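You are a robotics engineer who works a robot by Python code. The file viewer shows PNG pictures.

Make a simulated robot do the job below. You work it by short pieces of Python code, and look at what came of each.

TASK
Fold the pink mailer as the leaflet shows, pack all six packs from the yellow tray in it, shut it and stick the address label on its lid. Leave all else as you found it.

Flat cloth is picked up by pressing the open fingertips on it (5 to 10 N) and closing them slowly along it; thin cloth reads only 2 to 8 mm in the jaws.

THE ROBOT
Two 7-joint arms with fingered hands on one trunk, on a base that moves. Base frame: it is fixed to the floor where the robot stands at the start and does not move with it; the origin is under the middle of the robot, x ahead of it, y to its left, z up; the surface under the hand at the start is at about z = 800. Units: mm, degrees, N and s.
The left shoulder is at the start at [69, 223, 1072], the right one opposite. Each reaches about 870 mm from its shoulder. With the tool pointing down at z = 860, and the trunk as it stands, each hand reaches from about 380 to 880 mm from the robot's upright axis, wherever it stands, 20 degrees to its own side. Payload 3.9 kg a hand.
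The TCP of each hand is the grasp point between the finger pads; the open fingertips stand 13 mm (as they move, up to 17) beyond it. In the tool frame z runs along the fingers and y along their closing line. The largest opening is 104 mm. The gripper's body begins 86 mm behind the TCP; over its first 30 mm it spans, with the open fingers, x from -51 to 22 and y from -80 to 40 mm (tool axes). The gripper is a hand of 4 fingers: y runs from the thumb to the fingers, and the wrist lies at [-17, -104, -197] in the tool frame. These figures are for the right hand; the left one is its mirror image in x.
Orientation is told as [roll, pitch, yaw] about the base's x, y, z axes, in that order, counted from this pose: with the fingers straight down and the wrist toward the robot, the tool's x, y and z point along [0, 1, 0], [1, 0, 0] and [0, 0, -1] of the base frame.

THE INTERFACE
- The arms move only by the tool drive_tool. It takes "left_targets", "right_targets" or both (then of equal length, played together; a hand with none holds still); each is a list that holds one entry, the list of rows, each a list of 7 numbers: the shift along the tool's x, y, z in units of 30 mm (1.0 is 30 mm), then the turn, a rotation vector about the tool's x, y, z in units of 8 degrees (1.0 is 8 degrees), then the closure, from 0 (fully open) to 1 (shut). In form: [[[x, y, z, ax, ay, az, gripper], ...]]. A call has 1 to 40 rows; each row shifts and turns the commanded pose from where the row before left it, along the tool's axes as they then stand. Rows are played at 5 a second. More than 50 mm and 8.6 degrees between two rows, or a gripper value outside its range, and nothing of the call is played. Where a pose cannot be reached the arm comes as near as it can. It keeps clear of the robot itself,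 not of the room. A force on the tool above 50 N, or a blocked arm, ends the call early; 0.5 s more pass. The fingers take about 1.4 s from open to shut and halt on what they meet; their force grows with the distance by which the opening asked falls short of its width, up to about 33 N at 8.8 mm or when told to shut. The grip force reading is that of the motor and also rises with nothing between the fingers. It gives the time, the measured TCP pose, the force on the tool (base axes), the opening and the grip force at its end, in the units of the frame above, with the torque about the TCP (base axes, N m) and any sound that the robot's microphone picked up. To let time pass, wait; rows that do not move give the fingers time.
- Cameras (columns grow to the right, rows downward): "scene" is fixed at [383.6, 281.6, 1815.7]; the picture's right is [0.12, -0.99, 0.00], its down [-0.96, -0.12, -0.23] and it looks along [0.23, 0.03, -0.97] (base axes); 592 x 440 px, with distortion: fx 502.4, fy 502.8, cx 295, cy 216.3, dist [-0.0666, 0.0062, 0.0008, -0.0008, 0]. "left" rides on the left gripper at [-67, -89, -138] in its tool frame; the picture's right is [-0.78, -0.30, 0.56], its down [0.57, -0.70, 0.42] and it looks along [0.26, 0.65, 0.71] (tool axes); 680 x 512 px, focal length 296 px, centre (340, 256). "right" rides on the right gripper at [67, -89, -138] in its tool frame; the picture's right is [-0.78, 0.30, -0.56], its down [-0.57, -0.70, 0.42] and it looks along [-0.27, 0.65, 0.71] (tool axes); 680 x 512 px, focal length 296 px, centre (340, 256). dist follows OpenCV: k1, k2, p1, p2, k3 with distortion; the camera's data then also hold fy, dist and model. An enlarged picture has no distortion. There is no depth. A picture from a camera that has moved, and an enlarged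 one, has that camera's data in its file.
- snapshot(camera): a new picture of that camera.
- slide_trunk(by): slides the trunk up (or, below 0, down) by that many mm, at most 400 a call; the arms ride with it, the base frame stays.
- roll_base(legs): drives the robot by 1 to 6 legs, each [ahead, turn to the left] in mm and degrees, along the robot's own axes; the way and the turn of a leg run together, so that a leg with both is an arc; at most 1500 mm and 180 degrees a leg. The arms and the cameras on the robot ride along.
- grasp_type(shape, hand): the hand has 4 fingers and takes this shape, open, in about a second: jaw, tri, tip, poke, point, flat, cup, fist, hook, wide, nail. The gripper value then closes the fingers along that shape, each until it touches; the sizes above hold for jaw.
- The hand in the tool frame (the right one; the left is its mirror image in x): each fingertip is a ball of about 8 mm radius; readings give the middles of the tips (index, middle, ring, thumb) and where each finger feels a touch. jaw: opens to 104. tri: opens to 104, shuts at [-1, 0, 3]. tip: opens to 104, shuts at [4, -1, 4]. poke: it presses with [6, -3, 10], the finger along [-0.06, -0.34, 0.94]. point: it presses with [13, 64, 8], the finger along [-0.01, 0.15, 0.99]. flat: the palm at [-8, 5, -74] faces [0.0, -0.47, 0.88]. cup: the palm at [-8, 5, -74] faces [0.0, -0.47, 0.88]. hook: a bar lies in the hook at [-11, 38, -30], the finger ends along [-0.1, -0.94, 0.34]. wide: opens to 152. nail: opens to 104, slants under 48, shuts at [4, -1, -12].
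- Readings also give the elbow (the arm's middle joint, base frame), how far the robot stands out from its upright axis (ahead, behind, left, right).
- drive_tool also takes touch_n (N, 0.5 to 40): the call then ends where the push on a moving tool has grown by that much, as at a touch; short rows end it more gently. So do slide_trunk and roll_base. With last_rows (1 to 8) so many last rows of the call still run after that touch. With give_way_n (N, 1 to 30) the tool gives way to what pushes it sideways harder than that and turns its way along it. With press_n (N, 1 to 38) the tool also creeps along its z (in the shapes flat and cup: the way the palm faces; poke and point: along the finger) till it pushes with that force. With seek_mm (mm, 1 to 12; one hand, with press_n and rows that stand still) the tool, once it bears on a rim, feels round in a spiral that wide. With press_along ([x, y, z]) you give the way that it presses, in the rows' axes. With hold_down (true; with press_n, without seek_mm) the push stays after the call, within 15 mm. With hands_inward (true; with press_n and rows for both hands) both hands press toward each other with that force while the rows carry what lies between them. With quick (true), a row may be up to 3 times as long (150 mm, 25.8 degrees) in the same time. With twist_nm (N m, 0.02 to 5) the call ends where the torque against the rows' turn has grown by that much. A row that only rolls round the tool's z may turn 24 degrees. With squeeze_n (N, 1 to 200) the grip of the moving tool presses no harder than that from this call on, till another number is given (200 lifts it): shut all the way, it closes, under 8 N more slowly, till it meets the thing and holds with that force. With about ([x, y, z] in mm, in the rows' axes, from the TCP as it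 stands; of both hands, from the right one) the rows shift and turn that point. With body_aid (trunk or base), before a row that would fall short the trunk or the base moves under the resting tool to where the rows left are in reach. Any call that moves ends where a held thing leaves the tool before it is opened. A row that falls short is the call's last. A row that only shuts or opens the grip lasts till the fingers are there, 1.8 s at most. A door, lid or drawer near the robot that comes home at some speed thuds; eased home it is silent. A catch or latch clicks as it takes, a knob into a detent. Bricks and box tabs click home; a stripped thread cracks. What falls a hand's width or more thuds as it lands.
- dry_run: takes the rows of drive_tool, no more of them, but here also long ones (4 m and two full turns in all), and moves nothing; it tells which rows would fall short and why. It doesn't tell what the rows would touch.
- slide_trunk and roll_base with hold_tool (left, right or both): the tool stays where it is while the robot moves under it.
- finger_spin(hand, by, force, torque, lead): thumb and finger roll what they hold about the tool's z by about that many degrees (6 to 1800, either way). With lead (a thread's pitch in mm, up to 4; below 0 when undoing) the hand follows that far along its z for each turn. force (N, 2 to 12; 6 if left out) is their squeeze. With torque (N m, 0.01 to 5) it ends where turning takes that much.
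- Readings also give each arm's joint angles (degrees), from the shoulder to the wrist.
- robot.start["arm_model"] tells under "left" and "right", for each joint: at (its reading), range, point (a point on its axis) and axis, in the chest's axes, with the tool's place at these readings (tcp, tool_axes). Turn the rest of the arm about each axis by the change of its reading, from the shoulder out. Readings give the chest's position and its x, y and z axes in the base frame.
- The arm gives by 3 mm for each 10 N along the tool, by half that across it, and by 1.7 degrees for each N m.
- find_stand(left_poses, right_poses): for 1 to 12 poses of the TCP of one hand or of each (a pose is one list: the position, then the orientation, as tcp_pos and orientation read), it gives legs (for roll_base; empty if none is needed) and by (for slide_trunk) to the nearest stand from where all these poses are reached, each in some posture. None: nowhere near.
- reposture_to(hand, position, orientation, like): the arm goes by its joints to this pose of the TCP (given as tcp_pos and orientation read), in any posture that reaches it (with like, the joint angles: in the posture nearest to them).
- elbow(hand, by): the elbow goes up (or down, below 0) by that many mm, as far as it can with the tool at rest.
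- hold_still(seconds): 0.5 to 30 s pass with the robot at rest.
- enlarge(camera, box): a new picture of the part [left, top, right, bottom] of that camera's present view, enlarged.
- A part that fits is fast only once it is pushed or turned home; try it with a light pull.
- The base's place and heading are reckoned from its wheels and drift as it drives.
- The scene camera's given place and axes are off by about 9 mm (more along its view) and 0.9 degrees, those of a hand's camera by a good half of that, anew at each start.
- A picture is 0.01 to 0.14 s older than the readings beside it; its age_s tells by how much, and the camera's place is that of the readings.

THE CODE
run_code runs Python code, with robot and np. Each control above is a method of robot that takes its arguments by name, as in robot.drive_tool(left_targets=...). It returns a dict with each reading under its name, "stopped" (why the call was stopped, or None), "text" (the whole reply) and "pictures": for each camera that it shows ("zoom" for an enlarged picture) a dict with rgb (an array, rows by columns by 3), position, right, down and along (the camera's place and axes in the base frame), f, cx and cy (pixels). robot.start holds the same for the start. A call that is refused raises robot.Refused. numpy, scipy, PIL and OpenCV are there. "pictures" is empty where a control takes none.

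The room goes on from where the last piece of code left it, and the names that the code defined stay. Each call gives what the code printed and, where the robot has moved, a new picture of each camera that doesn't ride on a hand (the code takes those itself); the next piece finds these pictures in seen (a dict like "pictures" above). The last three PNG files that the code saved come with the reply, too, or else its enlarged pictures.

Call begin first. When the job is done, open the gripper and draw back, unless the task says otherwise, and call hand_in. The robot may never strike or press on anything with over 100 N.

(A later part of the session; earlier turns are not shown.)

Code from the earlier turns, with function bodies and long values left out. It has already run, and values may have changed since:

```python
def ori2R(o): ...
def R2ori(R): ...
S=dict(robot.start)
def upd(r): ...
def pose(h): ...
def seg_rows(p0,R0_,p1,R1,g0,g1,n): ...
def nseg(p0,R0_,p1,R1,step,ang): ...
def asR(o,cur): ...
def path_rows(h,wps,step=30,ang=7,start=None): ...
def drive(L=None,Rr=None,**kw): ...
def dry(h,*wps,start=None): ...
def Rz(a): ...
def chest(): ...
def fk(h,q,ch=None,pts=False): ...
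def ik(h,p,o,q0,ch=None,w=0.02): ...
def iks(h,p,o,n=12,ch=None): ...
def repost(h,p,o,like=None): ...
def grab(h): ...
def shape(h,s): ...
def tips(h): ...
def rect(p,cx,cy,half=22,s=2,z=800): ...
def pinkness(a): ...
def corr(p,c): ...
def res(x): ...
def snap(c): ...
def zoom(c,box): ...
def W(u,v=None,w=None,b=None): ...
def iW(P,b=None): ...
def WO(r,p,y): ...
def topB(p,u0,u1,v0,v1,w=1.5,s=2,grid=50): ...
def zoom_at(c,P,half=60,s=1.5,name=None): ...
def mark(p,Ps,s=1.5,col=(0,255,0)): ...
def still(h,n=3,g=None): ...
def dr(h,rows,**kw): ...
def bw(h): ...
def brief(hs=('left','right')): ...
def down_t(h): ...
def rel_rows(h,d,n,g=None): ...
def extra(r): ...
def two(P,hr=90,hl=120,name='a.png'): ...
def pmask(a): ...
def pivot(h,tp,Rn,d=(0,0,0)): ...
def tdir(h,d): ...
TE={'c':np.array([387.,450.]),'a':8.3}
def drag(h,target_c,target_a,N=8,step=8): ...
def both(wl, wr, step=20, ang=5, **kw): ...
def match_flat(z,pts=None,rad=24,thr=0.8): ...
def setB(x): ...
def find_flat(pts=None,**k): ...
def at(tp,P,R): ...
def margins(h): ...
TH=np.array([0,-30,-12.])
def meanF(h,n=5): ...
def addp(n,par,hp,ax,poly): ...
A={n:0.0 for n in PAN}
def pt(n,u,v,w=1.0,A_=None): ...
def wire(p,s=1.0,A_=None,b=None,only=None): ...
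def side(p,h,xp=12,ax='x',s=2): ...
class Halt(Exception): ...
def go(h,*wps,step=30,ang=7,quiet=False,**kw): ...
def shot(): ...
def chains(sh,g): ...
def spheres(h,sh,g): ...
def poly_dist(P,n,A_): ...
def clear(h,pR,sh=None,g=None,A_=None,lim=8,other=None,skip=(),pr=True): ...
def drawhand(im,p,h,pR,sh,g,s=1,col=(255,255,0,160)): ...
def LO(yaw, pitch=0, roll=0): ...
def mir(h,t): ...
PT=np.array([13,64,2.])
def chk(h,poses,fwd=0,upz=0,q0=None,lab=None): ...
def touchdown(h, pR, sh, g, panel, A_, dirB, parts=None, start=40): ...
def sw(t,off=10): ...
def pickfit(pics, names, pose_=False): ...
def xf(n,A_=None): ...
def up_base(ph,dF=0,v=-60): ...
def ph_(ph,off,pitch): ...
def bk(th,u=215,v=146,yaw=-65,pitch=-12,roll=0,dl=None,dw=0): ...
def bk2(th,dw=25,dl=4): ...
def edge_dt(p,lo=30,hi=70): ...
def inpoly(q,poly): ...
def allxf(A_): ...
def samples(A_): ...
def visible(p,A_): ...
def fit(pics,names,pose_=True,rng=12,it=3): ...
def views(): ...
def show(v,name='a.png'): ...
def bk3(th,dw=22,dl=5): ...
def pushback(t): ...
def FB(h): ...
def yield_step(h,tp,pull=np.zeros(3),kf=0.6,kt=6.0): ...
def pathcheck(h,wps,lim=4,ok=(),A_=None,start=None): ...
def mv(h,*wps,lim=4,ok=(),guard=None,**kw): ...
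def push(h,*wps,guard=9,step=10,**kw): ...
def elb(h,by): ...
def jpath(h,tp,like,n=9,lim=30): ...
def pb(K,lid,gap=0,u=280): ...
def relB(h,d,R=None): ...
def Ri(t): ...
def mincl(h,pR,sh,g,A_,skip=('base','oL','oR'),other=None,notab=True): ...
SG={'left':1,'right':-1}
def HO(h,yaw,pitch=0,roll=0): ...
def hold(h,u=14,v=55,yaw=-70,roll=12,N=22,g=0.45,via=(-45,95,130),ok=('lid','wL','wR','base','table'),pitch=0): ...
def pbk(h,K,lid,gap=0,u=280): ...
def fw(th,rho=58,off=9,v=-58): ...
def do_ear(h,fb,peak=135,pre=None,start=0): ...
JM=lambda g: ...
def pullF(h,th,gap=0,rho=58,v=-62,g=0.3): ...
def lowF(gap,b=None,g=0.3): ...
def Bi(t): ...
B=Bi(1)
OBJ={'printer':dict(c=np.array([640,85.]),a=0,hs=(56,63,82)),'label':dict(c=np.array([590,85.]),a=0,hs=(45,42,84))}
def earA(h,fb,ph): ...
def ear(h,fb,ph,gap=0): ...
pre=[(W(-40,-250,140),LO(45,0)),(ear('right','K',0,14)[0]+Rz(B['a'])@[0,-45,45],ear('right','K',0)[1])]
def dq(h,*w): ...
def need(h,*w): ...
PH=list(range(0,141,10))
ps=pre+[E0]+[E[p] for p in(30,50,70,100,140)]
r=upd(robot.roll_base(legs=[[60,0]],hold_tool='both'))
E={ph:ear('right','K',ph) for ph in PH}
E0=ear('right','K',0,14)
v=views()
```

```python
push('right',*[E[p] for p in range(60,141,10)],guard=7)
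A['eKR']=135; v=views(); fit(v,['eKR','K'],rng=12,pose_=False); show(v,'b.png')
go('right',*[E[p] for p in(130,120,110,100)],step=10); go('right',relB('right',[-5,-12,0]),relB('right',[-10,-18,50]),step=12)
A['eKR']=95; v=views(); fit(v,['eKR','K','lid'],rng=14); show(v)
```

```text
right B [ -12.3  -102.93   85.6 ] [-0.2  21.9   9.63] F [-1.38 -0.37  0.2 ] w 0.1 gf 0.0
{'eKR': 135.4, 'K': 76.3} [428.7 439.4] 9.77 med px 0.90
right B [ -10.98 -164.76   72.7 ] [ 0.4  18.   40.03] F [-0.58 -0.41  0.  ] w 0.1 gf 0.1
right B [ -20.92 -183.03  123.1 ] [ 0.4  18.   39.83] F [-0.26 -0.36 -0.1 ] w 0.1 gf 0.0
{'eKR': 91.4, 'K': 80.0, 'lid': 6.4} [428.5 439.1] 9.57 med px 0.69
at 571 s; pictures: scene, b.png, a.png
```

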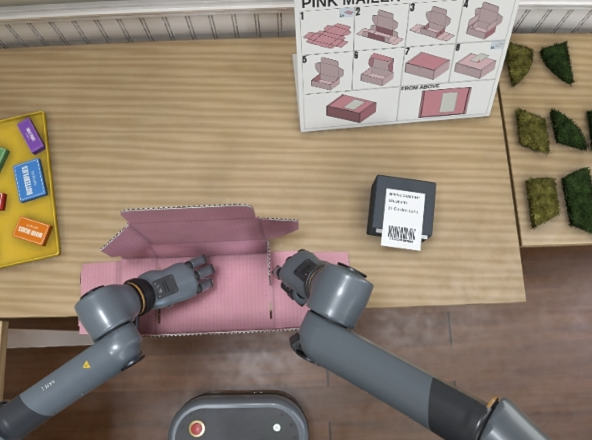

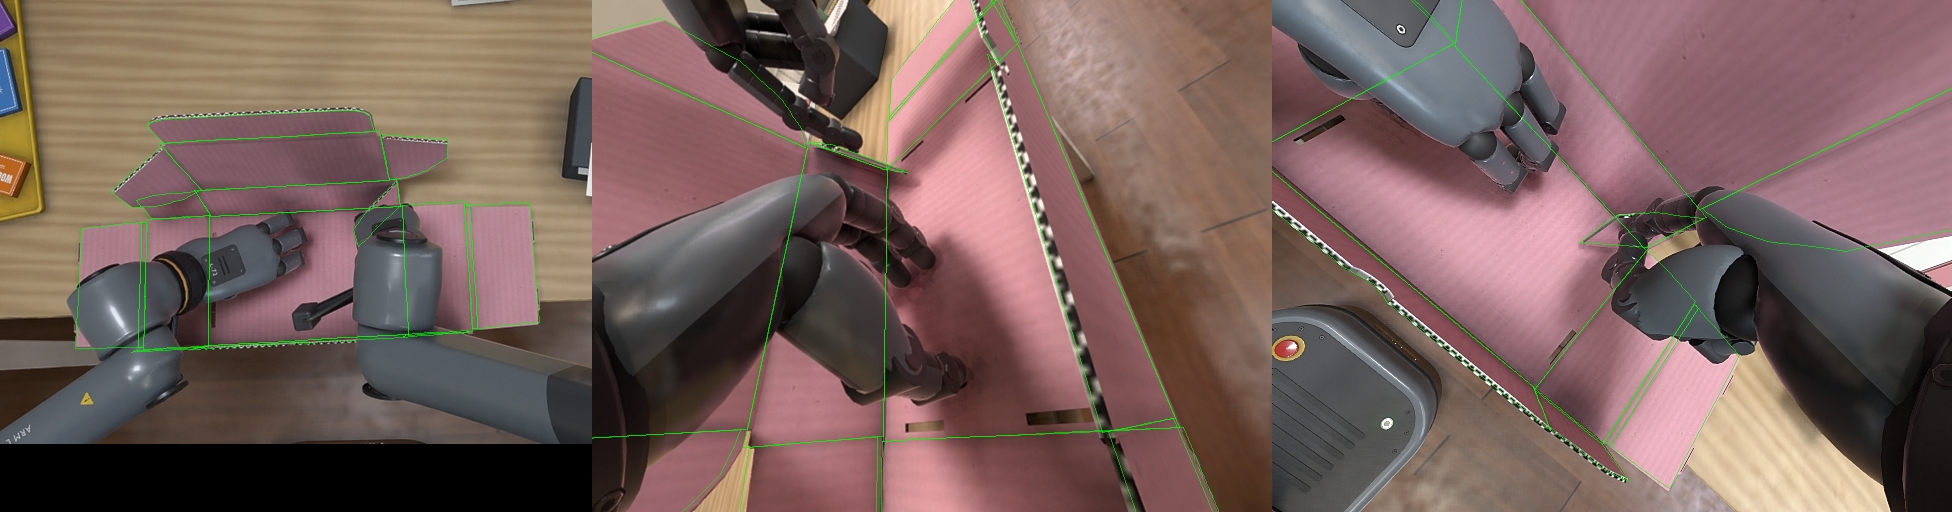

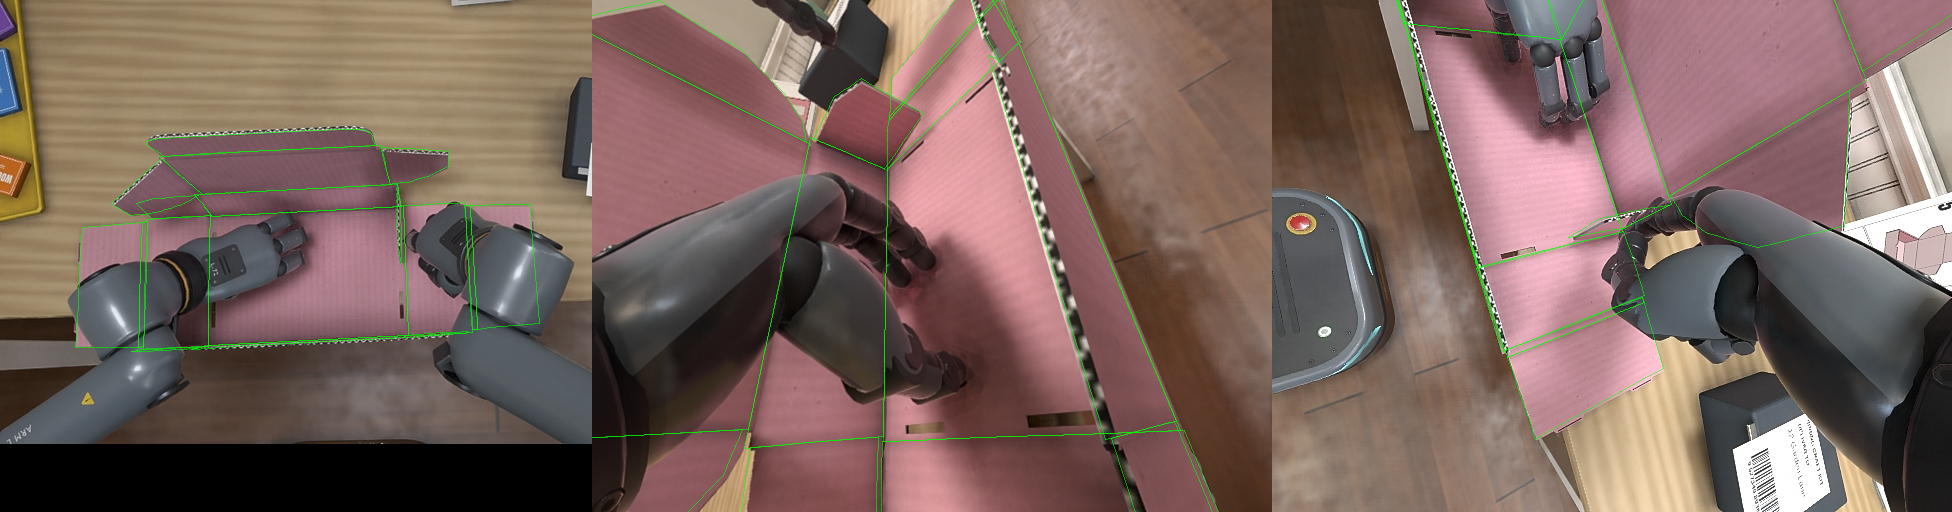

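```python
def ear(h,fb,ph,gap=0):
    s=SG[h]; n='e'+fb+('L' if s>0 else 'R'); su=1 if fb=='K' else -1; A_=earA(h,fb,ph)
    t=np.clip((ph-70)/35,0,1); hh=17+33*t; rho=59-7*t
    if fb=='F': R=HO(h,np.interp(ph,[0,70,105,140],[-45,-60,-50,-35]),-6+28*t)
    else: R=HO(h,np.interp(ph,[0,50,70,105,140],[-75,-75,-70,-35,-10]),-6+28*t,-18*np.clip(1-ph/70,0,1))
    pR=at(mir(h,PT),W(pt(n,su*(76.5+hh),s*(115+rho),1-10,A_)),R); nn=xf(n,A_)[0][:,2]
    p,R=touchdown(h,pR,'point',0,n,A_,nn,['index2'],10)
    return p-Rz(B['a'])@nn*gap,R
def do_ear(h,fb,pre_fn,peak=140):
    s=SG[h]; n='e'+fb+('L' if s>0 else 'R')
    E={ph:ear(h,fb,ph) for ph in range(0,151,10)}; E0=ear(h,fb,0,14); pre=pre_fn(E0)
    for ph in(0,30,60,80,100,120,140):
        o=clear(h,E[ph],A_=earA(h,fb,ph),other=True,lim=3,skip=(n,),pr=False)
        if o: print(ph,o); raise Halt('ear clearance')
    need(h,*pre,E0,*[E[p] for p in(30,50,70,100,140)])
    mv(h,*pre,E0,lim=4,step=20,quiet=True)
    push(h,*[E[p] for p in(0,10,20,30,40,50)],guard=6)
    A[n]=48; v=views(); fit(v,[n,fb],rng=12,pose_=False,it=2)
    if abs(A[n]-48)>12 or A[fb]>100: show(v); raise Halt('ear state')
    push(h,*[E[p] for p in range(60,peak+1,10)],guard=6)
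    go(h,*[E[p] for p in range(peak-10,99,-10)],step=10,quiet=True); go(h,relB(h,[0,12*s,0]),relB(h,[-5,20*s,55]),step=12,quiet=True)
    A[n]=92; A[fb]-=5; v=views(); fit(v,[n,'F','K','lid'],rng=12); show(v)
do_ear('right','F',lambda E0:[(E0[0]+Rz(B['a'])@[-5,-15,105],E0[1]),(E0[0]+Rz(B['a'])@[-12,-12,50],E0[1])])
```

```text
right hand would fall short: row 8, 9 (row 8: joint 3 at its end (1 is at the shoulder); short by 13.0 mm and 0.0 degrees; another posture of the arm reaches the last pose; with body_aid the robot loo
Traceback (most recent call last):
  File "code98", line 24, in <module>
    do_ear('right','F',lambda E0:[(E0[0]+Rz(B['a'])@[-5,-15,105],E0[1]),(E0[0]+Rz(B['a'])@[-12,-12,50],E0[1])])
    ~~~~~~^^^^^^^^^^^^^^^^^^^^^^^^^^^^^^^^^^^^^^^^^^^^^^^^^^^^^^^^^^^^^^^^^^^^^^^^^^^^^^^^^^^^^^^^^^^^^^^^^^^^^
  File "code98", line 16, in do_ear
    need(h,*pre,E0,*[E[p] for p in(30,50,70,100,140)])
    ~~~~^^^^^^^^^^^^^^^^^^^^^^^^^^^^^^^^^^^^^^^^^^^^^^
  File "code93", line 8, in need
    if 'every row' not in t: print(t); raise Halt('reach')
                                       ^^^^^^^^^^^^^^^^^^^
Halt: reach
at 571 s; pictures: scene
```

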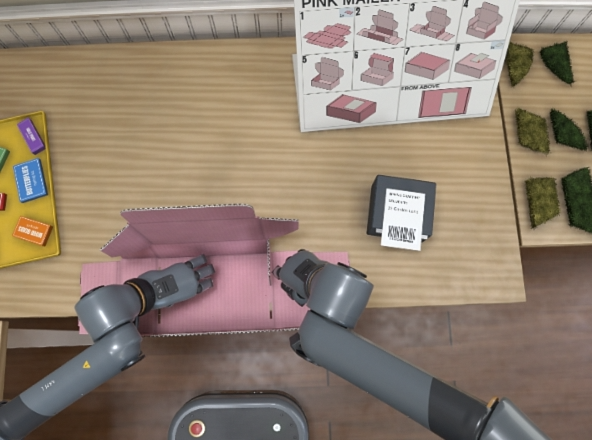

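```python
HOLD={'h':'left','N':22}
def stand(fwd=0,upz=0):
    if upz: r=upd(robot.slide_trunk(by=upz,hold_tool='both')); extra(r); assert not r['stopped'],r['stopped']
    if fwd: r=upd(robot.roll_base(legs=[[fwd,0]],hold_tool='both')); extra(r); assert not r['stopped'],r['stopped']
    print(S['robot x, y, heading'],S['chest position'][2])
    if HOLD['h']: h=HOLD['h']; dr(h,still(h,5),press_n=HOLD['N'],press_along=down_t(h),hold_down=True); bw(h)
    margins('left'); margins('right')
stand(-60,50)
v=views(); fit(v,['F','K'],rng=4)
do_ear('right','F',lambda E0:[(E0[0]+Rz(B['a'])@[-5,-15,105],E0[1]),(E0[0]+Rz(B['a'])@[-12,-12,50],E0[1])])
```

```text
[-121.4, 380.6, 7.6] 1236.7
left B [23.03 51.43 16.6 ] [ 12.3   -1.6  -71.57] F [-3.91  0.86 23.3 ] w 57.2 gf 0.0
left [ 29.4  32.5 -47.7  95.8  46.5 -50.9 -23.7] margin 48.2
right [  93.9   70.  -112.7  111.6   89.5  -38.1   16.5] margin 32.400000000000006
{'F': 85.9, 'K': 79.9} [428.2 439.4] 9.42 med px 0.65
right B [ -60.52 -218.82   16.2 ] [ 0.   -5.9  55.48] F [-0.38 -0.44  0.2 ] w 0.1 gf 0.1
{'eFR': 51.9, 'F': 91.4} [428.2 439.4] 9.42 med px 0.71
right B [ -82.2  -127.75   82.7 ] [-0.2  21.6  34.58] F [ 2.09 -4.5   2.9 ] w 96.0 gf 0.0
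{'eFR': 96.5, 'F': 88.0, 'K': 79.8, 'lid': 6.8} [428.9 439.5] 9.64 med px 0.73
at 594 s; pictures: scene, a.png
```

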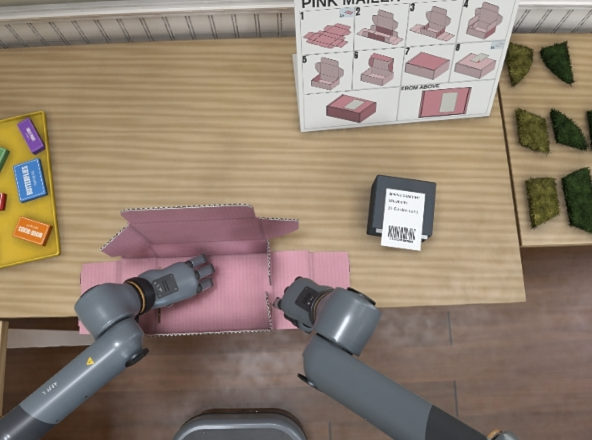

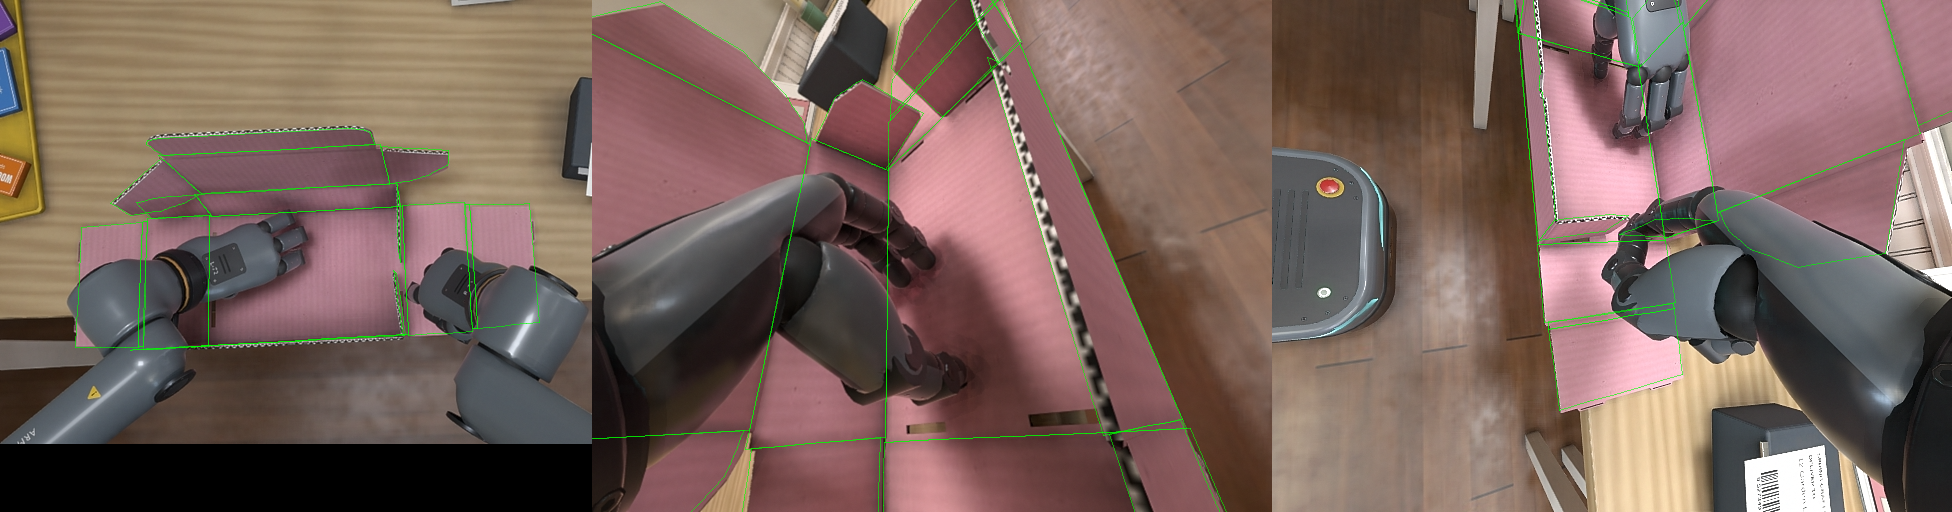

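```python
def unhold(h):
    s=SG[h]; dr(h,still(h,4),press_n=1,press_along=down_t(h)); HOLD['h']=None
    p,R=pose(h); b=iW(p)
    go(h,(W(b[0],b[1],30),None),step=6,quiet=True)
    mv(h,(W(-2,b[1],70),None),(W(-30,b[1]+10*s,115),None),lim=0,step=20,quiet=True)
unhold('left')
mv('left',(W(-75,230,135),HO('left',-55,0,5)),lim=6)
mv('right',(W(-60,-170,150),HO('right',-55,0,5)),lim=6)
v=views(); fit(v,['F','K'],rng=4)
hold('right',u=12,v=42,via=(-30,55,115)); HOLD['h']='right'
shape('left','point'); dr('left',still('left',3))
for fb in'KF':
    for ph in(0,25,50,70,85,100,120,140): print(fb,ph,end=''); clear('left',ear('left',fb,ph),A_={**earA('left',fb,ph),**({'eKL':93} if fb=='F' else {})},other=True,lim=6,skip=('e'+fb+'L',))
```

```text
left B [-78.87 229.68 136.3 ] [  5.1    0.3  -54.94] F [ 0.82 -0.55  0.7 ] w 56.8 gf 0.1
right B [ -63.43 -170.96  150.4 ] [-5.1   0.   54.96] F [ 0.72 -0.53  0.2 ] w 0.0 gf 0.0
{'F': 88.0, 'K': 79.0} [428.7 439.5] 9.41 med px 0.75
right jaw [[12.4, 58.8, 2.5], [-11.3, 51.9, 4.5], [-33.8, 53.3, 2.1], [0.6, -54.5, 2.8]] 92.6
hold path {}
right B [ 12.04 -41.63  17.9 ] [-12.1   -1.5   70.39] F [-3.93 -4.11 22.2 ] w 56.2 gf 0.2
[[15.0, -5.0, 13.0], [36.0, -11.0, 17.0], [54.0, -18.0, 26.0], [-0.0, -77.0, 14.0]]
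left point [[-13.2, 69.3, -2.5], [10.8, -8.2, -51.1], [30.3, -10.6, -59.0], [-21.0, 39.9, -23.4]] 0.0
K 0   clear
K 25   clear
K 50   clear
K 70   clear
K 85   clear
K 100   palm/wL:-6 ring0/wL:-5
K 120   clear
K 140   clear
F 0   clear
F 25   clear
F 50   clear
F 70   clear
F 85   clear
F 100   clear
F 120   clear
F 140   clear
at 615 s; pictures: scene, 676_zoom.png
```

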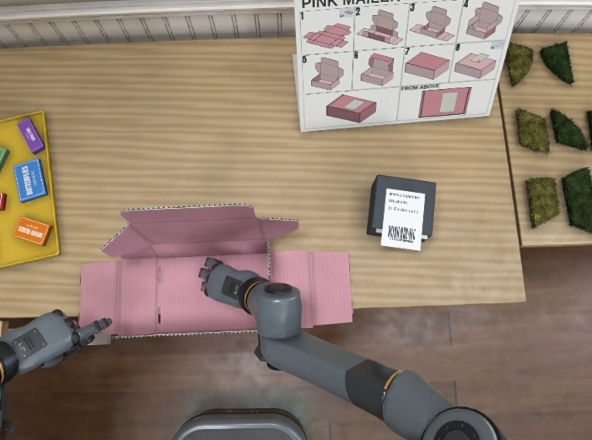

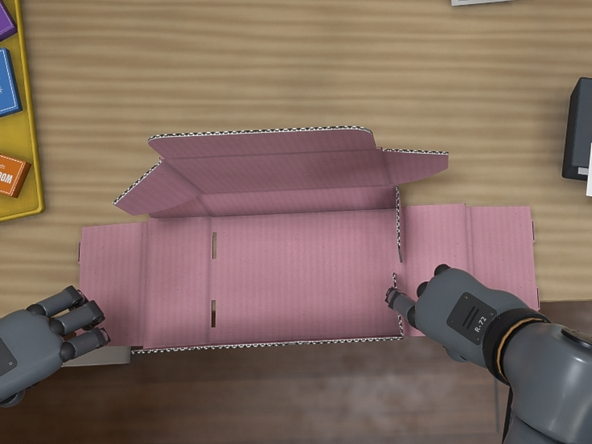

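```python
OBJ['tray']=dict(c=np.array([590,955.]),a=19,hs=(170,128,38))
def ear(h,fb,ph,gap=0):
    s=SG[h]; n='e'+fb+('L' if s>0 else 'R'); su=1 if fb=='K' else -1; A_=earA(h,fb,ph)
    t=np.clip((ph-70)/35,0,1); hh=17+33*t; rho=59-7*t
    if fb=='F': R=HO(h,np.interp(ph,[0,70,105,140],[-45,-60,-50,-35]),-6+28*t)
    else: R=HO(h,np.interp(ph,[0,50,70,95,140],[-75,-70,-55,-15,-8]),-6+26*t,-18*np.clip(1-ph/70,0,1))
    pR=at(mir(h,PT),W(pt(n,su*(76.5+hh),s*(115+rho),1-10,A_)),R); nn=xf(n,A_)[0][:,2]
    p,R=touchdown(h,pR,'point',0,n,A_,nn,['index2'],10)
    return p-Rz(B['a'])@nn*gap,R
for ph in range(60,141,10): print(ph,end=''); clear('left',ear('left','K',ph),A_=earA('left','K',ph),other=True,lim=8,skip=('eKL',))
mv('left',(W(-20,280,130),HO('left',-65,0,0)),lim=6)
stand(60,-40)
v=views(); fit(v,['F','K','wL'],rng=4)
do_ear('left','K',lambda E0:[(E0[0]+Rz(B['a'])@[0,55,50],E0[1])])
```

```text
60   clear
70   clear
80   clear
90   clear
100   clear
110   clear
120   clear
130   clear
140   clear
left B [-20.42 282.24 130.9 ] [ -0.    -0.4  -64.51] F [-0.44 -0.23  0.3 ] w 95.7 gf 0.0
[-68.2, 388.9, 7.7] 1199.7
right B [ 12.22 -39.93  17.3 ] [-12.3   -1.6   70.19] F [ 2.12 -2.48 22.1 ] w 56.7 gf 0.1
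left [  1.3  66.6  -3.2 124.8  87.8 -69.  -30.3] margin 19.200000000000003
right [  68.6   60.6 -102.4  114.4   34.1  -20.7   27. ] margin 29.599999999999994
{'F': 86.5, 'K': 79.8, 'wL': 34.6} [428.9 440. ] 9.27 med px 0.74
left B [ 29.9  224.76  17.4 ] [ -5.1   -6.   -69.87] F [ 0.04  1.51 -0.1 ] w 95.7 gf 0.1
{'eKL': 49.3, 'K': 89.2} [428.9 440. ] 9.27 med px 0.77
left B [-7.83 99.7  83.5 ] [ 0.2  20.   -7.97] F [-0.81  1.25 -0.2 ] w 95.7 gf 0.0
{'eKL': 94.5, 'F': 88.0, 'K': 80.2, 'lid': 6.8} [428.8 439.7] 9.29 med px 0.61
at 639 s; pictures: scene, a.png
```

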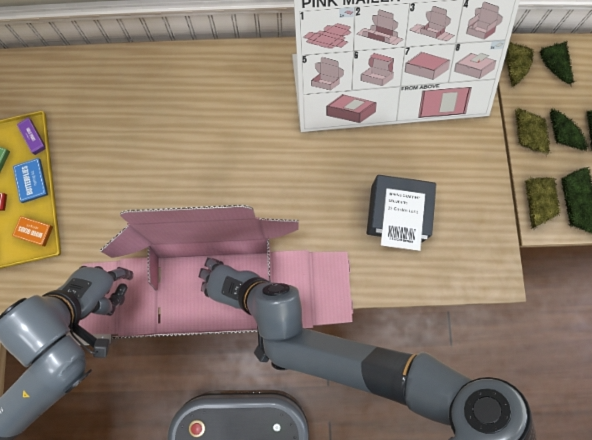

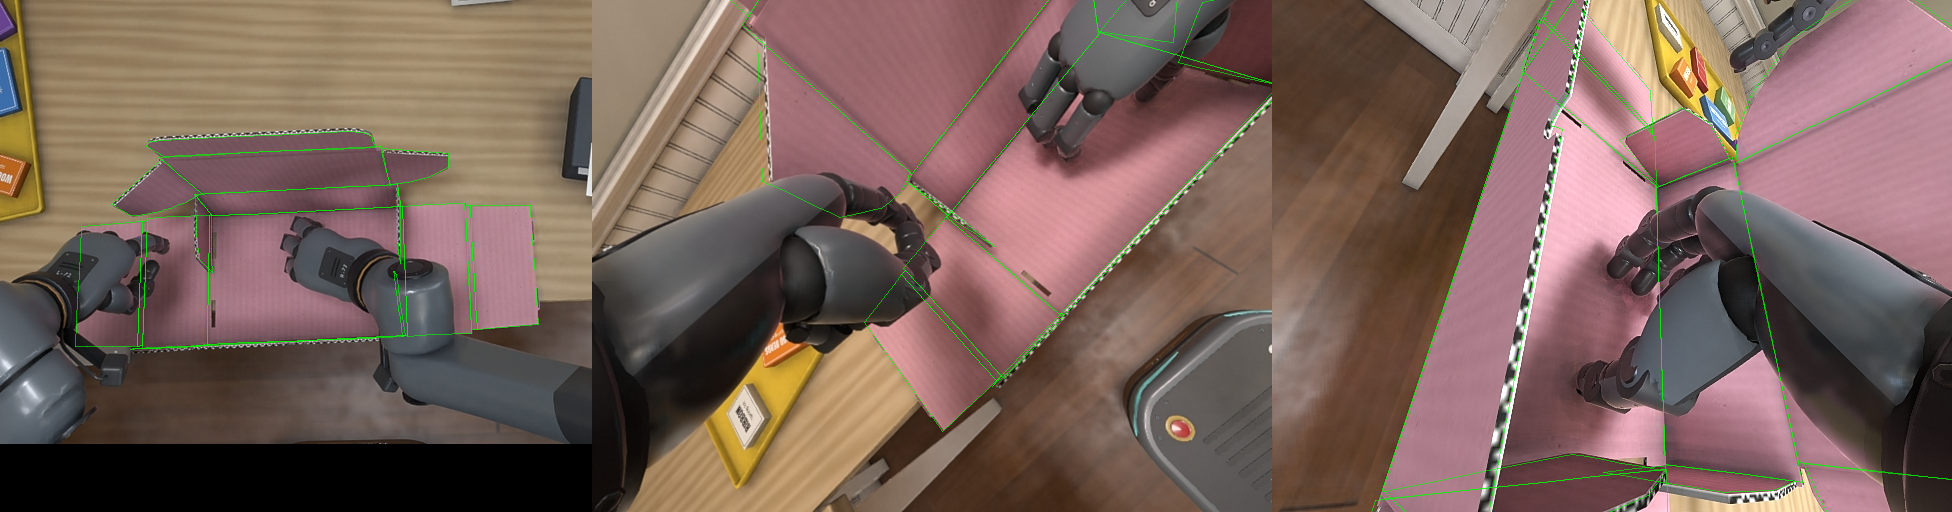

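```python
stand(-65,45)
v=views(); fit(v,['F','K'],rng=4)
do_ear('left','F',lambda E0:[(E0[0]+Rz(B['a'])@[-5,15,105],E0[1]),(E0[0]+Rz(B['a'])@[-12,12,50],E0[1])])
print(iW(np.r_[B['c'],800],TE))
```

```text
[-126.8, 379.6, 7.8] 1245.2
right B [ 13.04 -40.01  16.6 ] [-12.1   -1.9   70.51] F [-1.31 -3.03 23.3 ] w 57.2 gf 0.0
left [ 24.2  33.9 -30.  113.4  33.4 -94.1  32.7] margin 20.900000000000006
right [  72.9   49.3 -109.3   95.4   44.9   -9.7   21.3] margin 37.7
{'F': 88.1, 'K': 80.3} [429.4 438.9] 9.3 med px 0.66
left B [-61.33 221.2   15.6 ] [  0.2  -6.  -56. ] F [ 0.67  1.   -0.2 ] w 0.0 gf 0.0
{'eFL': 48.6, 'F': 92.7} [429.4 438.9] 9.3 med px 0.70
left B [-82.83 127.64  80.3 ] [  0.1  21.8 -34.8] F [0.13 4.54 0.8 ] w 96.0 gf 0.0
{'eFL': 97.6, 'F': 88.3, 'K': 80.3, 'lid': 6.7} [428.7 439.9] 9.29 med px 0.65
[ 39.85 -16.01   0.  ]
at 661 s; pictures: scene, a.png
```

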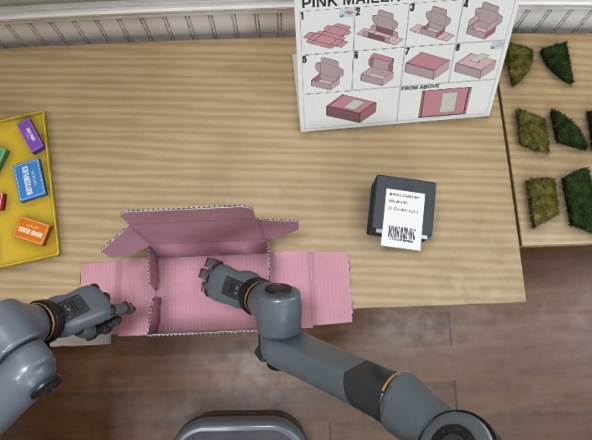

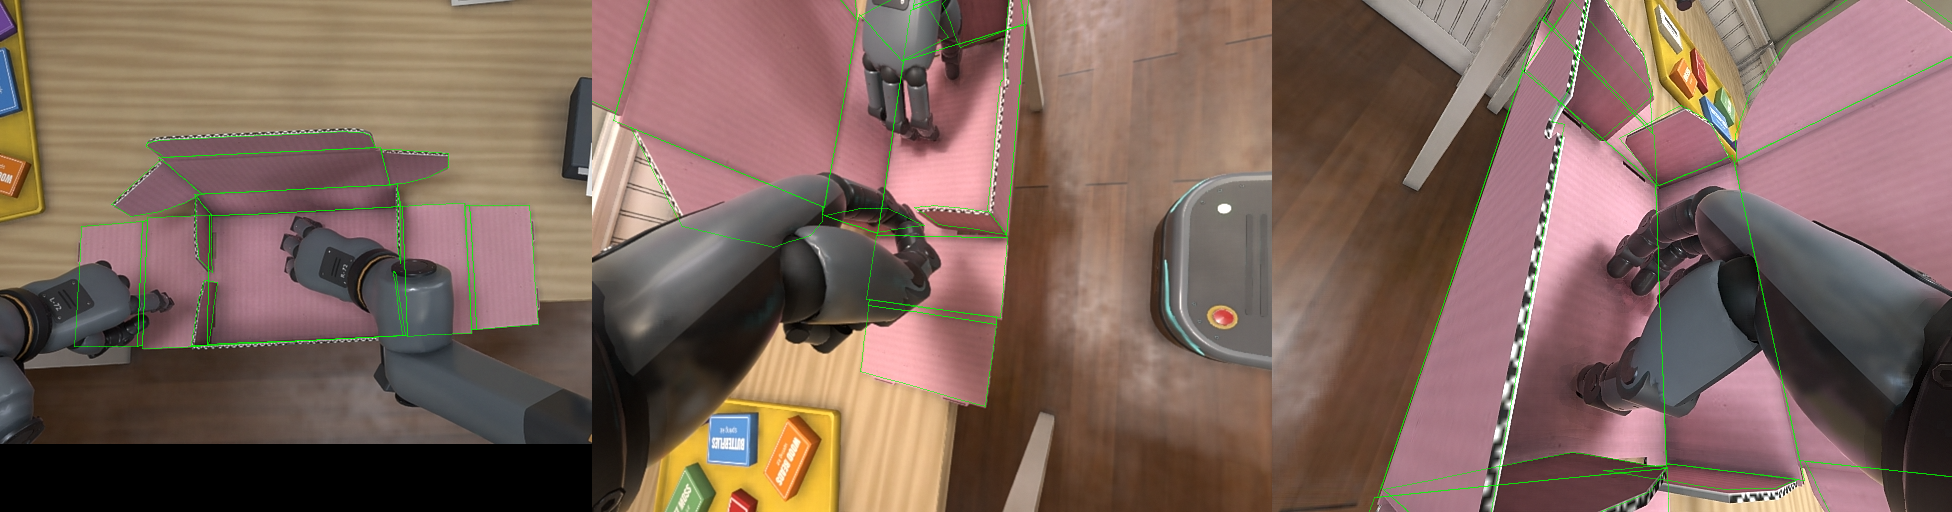

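```python
def tipsof(h,sh,g):
    c=chains(sh,g); return mir(h,c['thumb'][3]),mir(h,c['index'][3]),mir(h,c['middle'][3])
def two_pt(h,tt,ti,Pt,Pi,zhint):
    # pose with tool points tt, ti on box-frame points Pt, Pi (mid-points matched), tool z as near zhint as can be
    def fr(a,z):
        a=a/np.linalg.norm(a); z=z-a*(z@a); z=z/np.linalg.norm(z); return np.array([np.cross(a,z),a,z]).T
    Rb=fr(np.asarray(Pi)-Pt,np.asarray(zhint,float))@fr(ti-tt,np.array([0,0,1.])).T; R=Rz(B['a'])@Rb
    return at((tt+ti)/2,W((np.asarray(Pt)+Pi)/2),R)
gW=0.62; tt,ti,_=tipsof('left','tip',gW); print(np.linalg.norm(tt-ti))
def unw(a,off=9.5,dz=0):
    A_={**A,'wL':a}
    return two_pt('left',tt,ti,pt('wL',256+dz,107+53,1+off,A_),pt('wL',279+dz,107+8,1-off,A_),[0.15,0,-1])
for a in(35,20,0,-15):
    print(a,R2ori(Rz(-B['a'])@unw(a)[1]).round(),end=''); clear('left',unw(a),'tip',gW,{'wL':a},other=True,lim=8)
clear('left',unw(35,16),'tip',gW,None,other=True,lim=8)
chk('left',[unw(a) for a in(35,10,-15)])
```

```text
56.47466334561013
35 [  1. -24. -22.]   index2/wL:-1 thumb2/wL:0 index1/wL:1 index1/lid:1 index2/lid:2 index1/tuck:6 index0/tuck:8
20 [  2. -25. -36.]   index2/wL:-1 thumb2/wL:0 index1/lid:1 index1/wL:1 index2/lid:1 index1/tuck:5 index0/tuck:7 index2/tuck:7
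0 [  4. -26. -56.]   index2/wL:-2 index1/lid:-0 index1/wL:-0 thumb2/wL:0 index2/lid:1 index1/tuck:4 index2/tuck:6 index0/tuck:7
-15 [  5. -27. -71.]   index2/wL:-2 index1/lid:-1 index1/wL:-0 index2/lid:0 thumb2/wL:0 index1/tuck:3 index2/tuck:6 index0/tuck:7
   index2/wL:5 index1/wL:6 thumb2/wL:6 index1/lid:7 index2/lid:8
   0 [ 21  40 -33 113  15 -50  35] err 0.0 margin 31 elbow [  15  790 1040]
   1 [ 29  51 -34 107  57 -35  -1] err 0.0 margin 37 elbow [  30  831 1094]
   2 [ 39  47 -29  87 102 -51 -53] err 0.0 margin 57 elbow [  78  814 1113]
at 661 s; pictures: none, as the robot has not moved
```

```python
mv('left',(W(-40,240,200),LO(-35,-10)),lim=8); shape('left','tip'); dr('left',still('left',6,gW)); print(S['left_fingertips'])
U={a:unw(a) for a in(35,25,15,5,-5,-15)}; U0=unw(41)
U0=(U[35][0],U[35][1]); c_=(tt+ti)/2
U0=pivot_=at(c_,U[35][0]+U[35][1]@c_,Rz(14)@U[35][1])
clear('left',U0,other=True,lim=10)
w0=[(U0[0]+Rz(B['a'])@[-10,50,60],U0[1]),(U0[0]+Rz(B['a'])@[2,6,45],U0[1]),U0]
need('left',*w0,U[35],U[5],U[-15]); mv('left',*w0[:2],lim=4,step=20); mv('left',w0[2],lim=2,guard=4)
two(W(pt('wL',270,130)),130,70,'b.png')
push('left',*[U[a] for a in(35,25,15,5,-5,-15)],guard=6,ang=3)
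A['wL']=-8; v=views(); fit(v,['wL','K','lid'],rng=12,pose_=False); show(v)
```

```text
left B [-40.14 240.62 198.1 ] [ -0.5  -10.1  -35.19] F [-0.82  0.54  0.  ] w 0.2 gf 0.0
left tip [[-12.2, 58.5, 2.7], [10.7, -4.0, -47.1], [30.0, -6.7, -55.0], [-1.0, -56.3, 1.3]] 91.6
[[-8.7, 26.1, 4.0], [10.4, -3.7, -46.0], [30.7, -7.3, -54.1], [0.1, -28.9, 3.3]]
   index2/wL:5 index1/wL:6 thumb2/wL:6 index1/lid:7 index2/lid:8
left B [ 81.81 140.53 241.  ] [  0.8  -24.4   -7.29] F [-0.89  0.15  0.3 ] w 37.3 gf 0.1
left B [ 76.44 138.06 194.2 ] [  0.8  -24.1   -7.89] F [ 0.35 -0.36  0.5 ] w 37.3 gf 0.0
left B [106.38 137.73 195.2 ] [  4.3  -27.1  -70.69] F [-0.53 -0.12 -0.3 ] w 40.6 gf 0.1
{'wL': -16.1, 'K': 80.2, 'lid': 7.9} [428.7 439.9] 9.29 med px 0.82
at 677 s; pictures: scene, b.png, a.png
```

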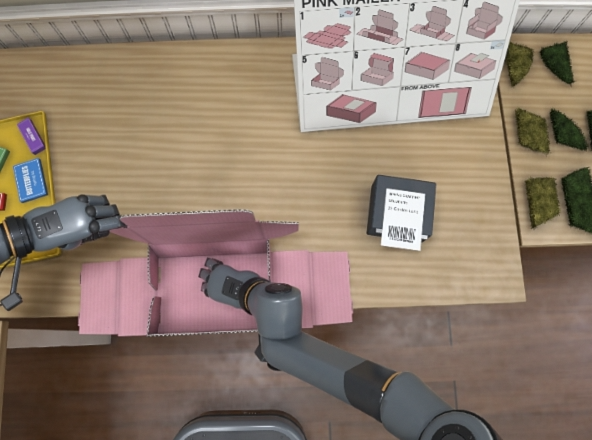

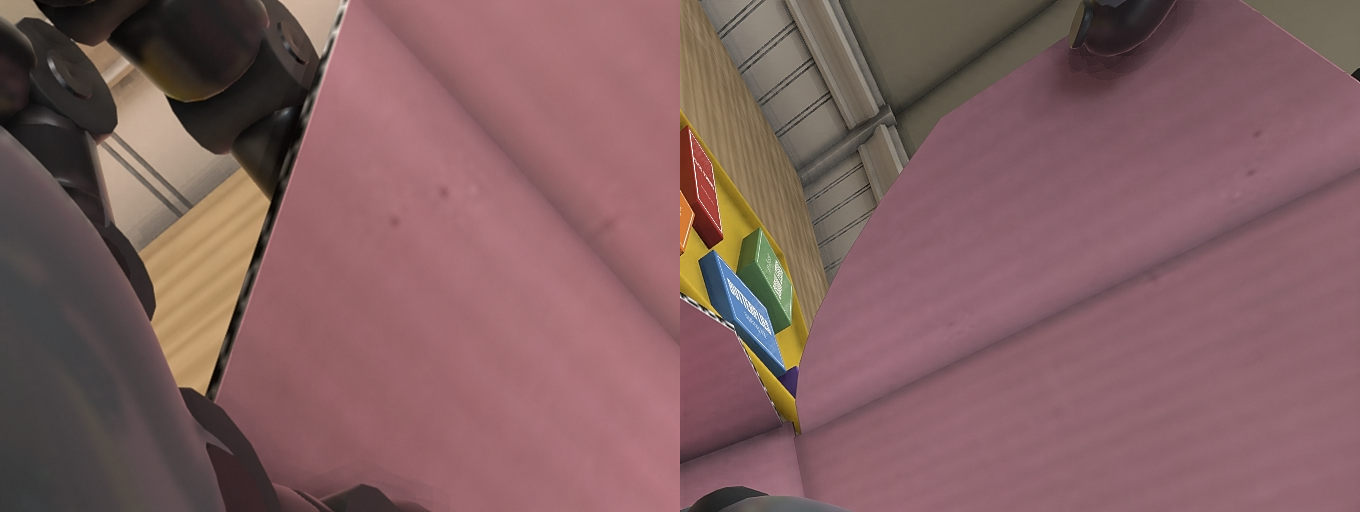

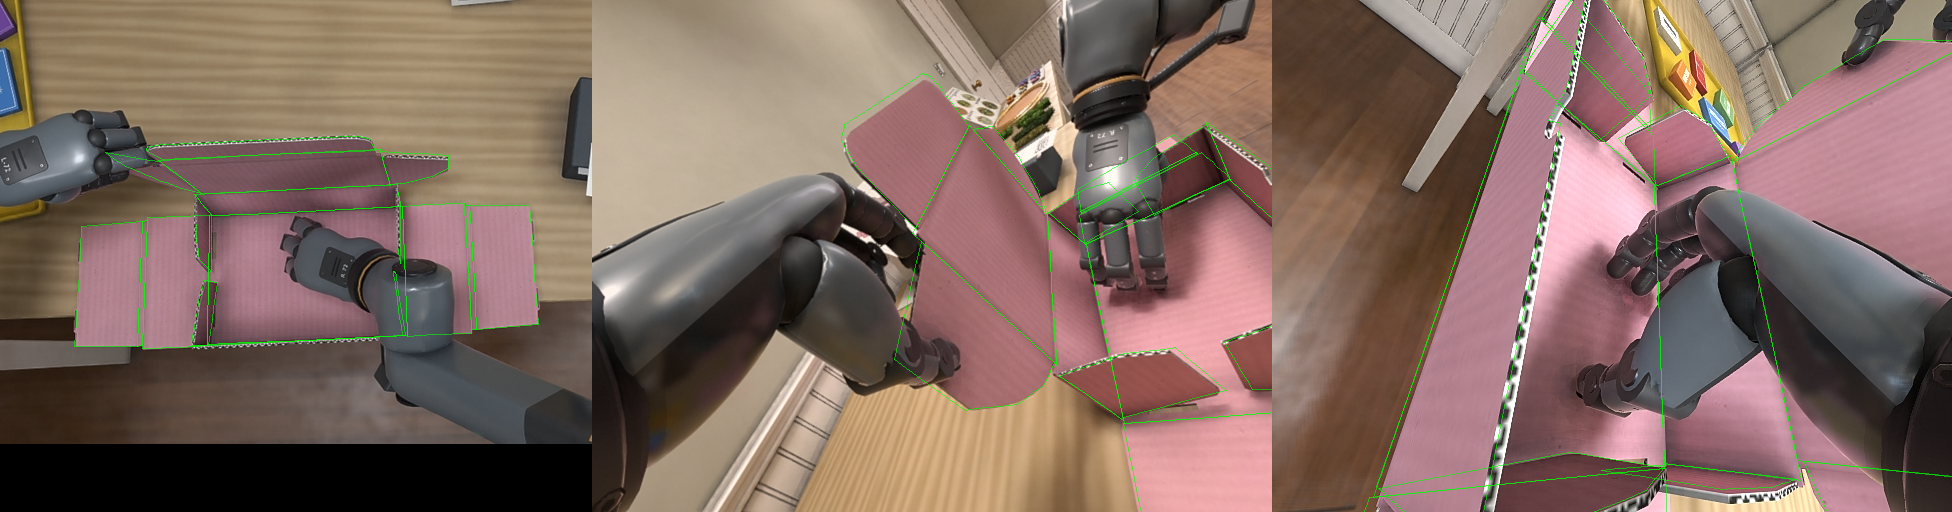

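```python
go('left',U[-5],U[5],U[15],U[25],ang=4)
A['wL']=8; v=views(); fit(v,['wL','K','lid'],rng=10,pose_=False)
push('left',relB('left',[3,6,45]),guard=4); mv('left',relB('left',[-30,70,15]),(W(-60,290,170),LO(-45,-15)),lim=3)
v=views(); fit(v,['wL','K','lid','F','eKL','eFL','eKR','eFR'],rng=6); show(v)
```

```text
left B [ 84.34 139.91 194.  ] [  1.9  -24.5  -31.19] F [-0.23 -0.17 -0.3 ] w 37.9 gf 0.2
{'wL': -5.8, 'K': 80.2, 'lid': 10.2} [428.7 439.9] 9.29 med px 0.70
left B [ 86.61 144.51 239.1 ] [  2.   -24.6  -31.29] F [-0.26  0.25 -0.1 ] w 37.9 gf 0.1
left B [-58.08 290.77 169.7 ] [  0.2  -15.2  -45.19] F [ 0.22 -0.54 -0.3 ] w 37.9 gf 0.1
{'wL': -0.9, 'K': 81.1, 'lid': 9.1, 'F': 89.3, 'eKL': 94.7, 'eFL': 97.4, 'eKR': 90.1, 'eFR': 95.8} [429.5 440.1] 9.21 med px 0.82
at 685 s; pictures: scene, a.png
```

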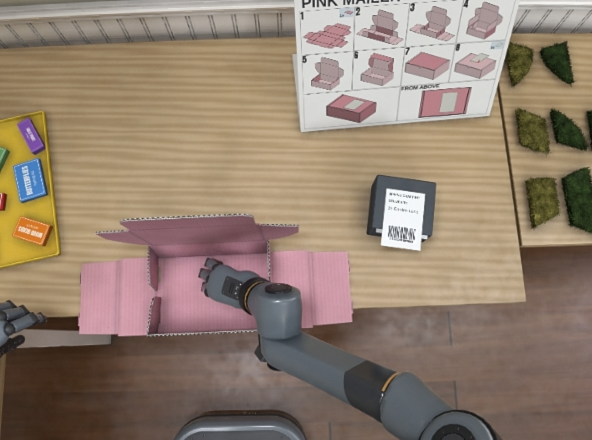

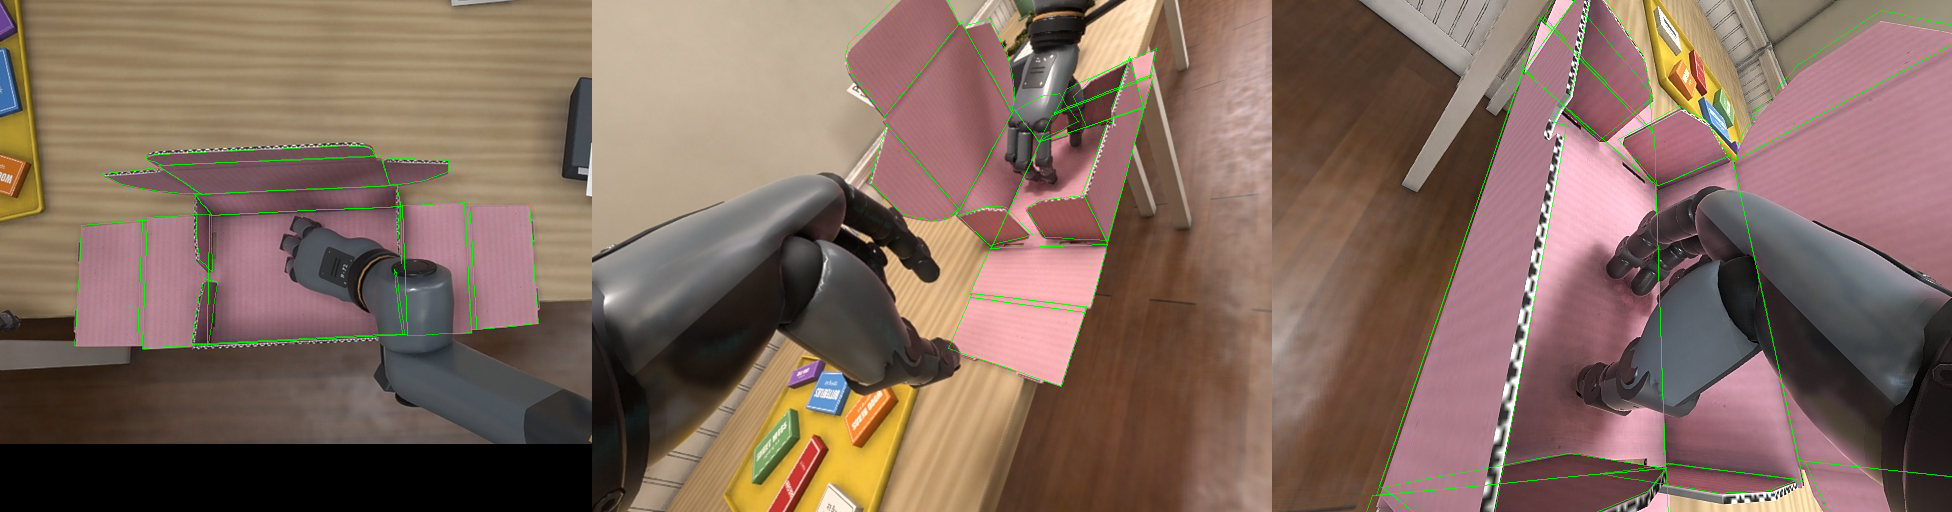

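```python
OBJ['sidetable']=dict(c=np.array([-228,1093.]),a=8.3,hs=(500,300,35))
def sA(h,o,r,i): k='L' if h=='left' else 'R'; return {**A,'o'+k:o,'r'+k:r,'i'+k:i}
def lift(h,th,gap=0,d=None):
    s=SG[h]; k='L' if s>0 else 'R'; d=min(th,30)/30*7 if d is None else d; A_=sA(h,th,d,d)
    u=np.interp(th,[8,40],[-58,-40])
    R=HO(h,np.interp(th,[10,60],[-70,-85]),-38+0.33*(th+2*d))
    return at(mir(h,TH),W(pt('i'+k,u,s*256,1-9-gap,A_)),R),A_
shape('left','nail'); dr('left',still('left',6,0.58))
for th in(0,10,30,50,70,88): q,A_=lift('left',th); print(th,end=''); clear('left',q,A_=A_,other=True,lim=10)
q0=lift('left',0,8)[0]; ax=HO('left',-70)@np.array([0,1,0.])
pre=[(q0[0]-ax*55+[0,0,70],q0[1]),(q0[0]-ax*45+[0,0,3],q0[1])]
print(pathcheck('left',pre+[q0],8)); print(dq('left',*pre,q0,*[lift('left',t)[0] for t in(30,60,88)]))
```

```text
left nail [[-11.9, 57.8, 2.8], [10.4, -3.7, -46.0], [30.7, -7.3, -54.1], [-0.4, -59.1, 2.1]] 103.2
0   thumb1/iL:-6 thumb2/iL:-1
10   thumb1/iL:-3 thumb2/iL:-1
30   thumb2/iL:-1 thumb1/iL:4
50   thumb2/iL:-2 thumb1/iL:9 ring2/iL:10
70   thumb2/iL:-2 ring2/iL:8
88   thumb2/iL:-1 ring2/iL:7 middle2/iL:9
{('wrist', 'sidetable'): np.float64(2.149901791474008), ('thumb2', 'iL'): np.float64(5.853555450908061), ('middle2', 'iL'): np.float64(7.385360775342065), ('thumb1', 'iL'): np.float64(-2.9753613239245755), ('thumb0', 'iL'): np.float64(5.058158663402345)}
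every row is in reach
at 688 s; pictures: scene
```

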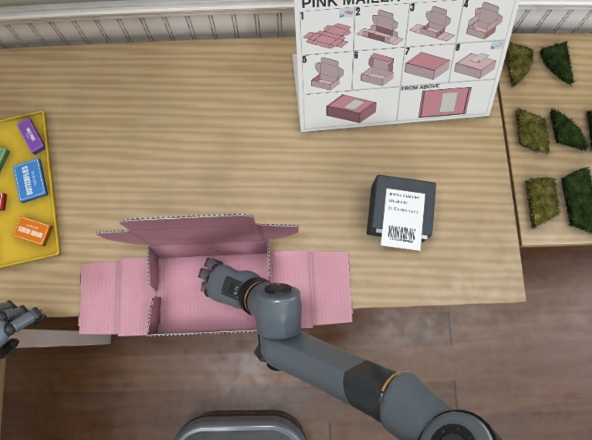

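```python
def lift(h,th,gap=0,d=None):
    s=SG[h]; k='L' if s>0 else 'R'; d=min(th,30)/30*7 if d is None else d; A_=sA(h,th,d,d)
    u=np.interp(th,[8,40],[-59,-40]); vv=np.interp(th,[5,30],[261,257])
    R=HO(h,np.interp(th,[10,60],[-55,-85]),-40+0.37*(th+2*d))
    return at(mir(h,TH),W(pt('i'+k,u,s*vv,1-9-gap,A_)),R),A_
for th in(0,10,30,50,70,88): q,A_=lift('left',th); print(th,end=''); clear('left',q,A_=A_,other=True,lim=10)
q0=lift('left',0,8)[0]
pre=[(q0[0]+Rz(B['a'])@[-65,0,80],q0[1]),(q0[0]+Rz(B['a'])@[-55,5,2],q0[1])]
print(pathcheck('left',pre+[q0],12))
LQ={t:lift('left',t)[0] for t in(0,5,10,20,30,40,50,60,70,80,88)}
need('left',*pre,q0,*[LQ[t] for t in(30,60,88)])
mv('left',*pre,lim=5,step=20); mv('left',q0,lim=1,guard=4)
push('left',*[LQ[t] for t in(0,5,10,20,30,40)],guard=6)
A.update(oL=40,rL=7,iL=7); v=views(); fit(v,['oL','iL'],rng=10,pose_=False); show(v)
```

```text
0   thumb1/iL:-3 thumb2/iL:-1
10   thumb1/iL:-2 thumb2/iL:-1
30   thumb2/iL:-1 thumb1/iL:3 ring2/iL:9
50   thumb2/iL:-2 ring2/iL:9 thumb1/iL:9
70   thumb2/iL:-2 ring2/iL:9
88   thumb2/iL:-2 ring2/iL:8 middle2/iL:10
{('wrist', 'sidetable'): np.float64(2.2458381377819663), ('middle2', 'iL'): np.float64(7.858003486110874), ('index2', 'iL'): np.float64(10.483497538215943), ('thumb2', 'iL'): np.float64(6.488456594269044), ('ring2', 'iL'): np.float64(10.99734901371487), ('thumb1', 'iL'): np.float64(0.8506387989590252), ('thumb0', 'iL'): np.float64(8.346810859766268), ('middle2', 'table'): np.float64(10.83401411369562)}
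PATH left {('wrist', 'sidetable'): 4}
Traceback (most recent call last):
  File "code107", line 13, in <module>
    mv('left',*pre,lim=5,step=20); mv('left',q0,lim=1,guard=4)
    ~~^^^^^^^^^^^^^^^^^^^^^^^^^^^
  File "code64", line 15, in mv
    if w: print('PATH',h,{k:round(v) for k,v in w.items()}); raise Halt('path')
                                                             ^^^^^^^^^^^^^^^^^^
Halt: path
at 688 s; pictures: scene
```

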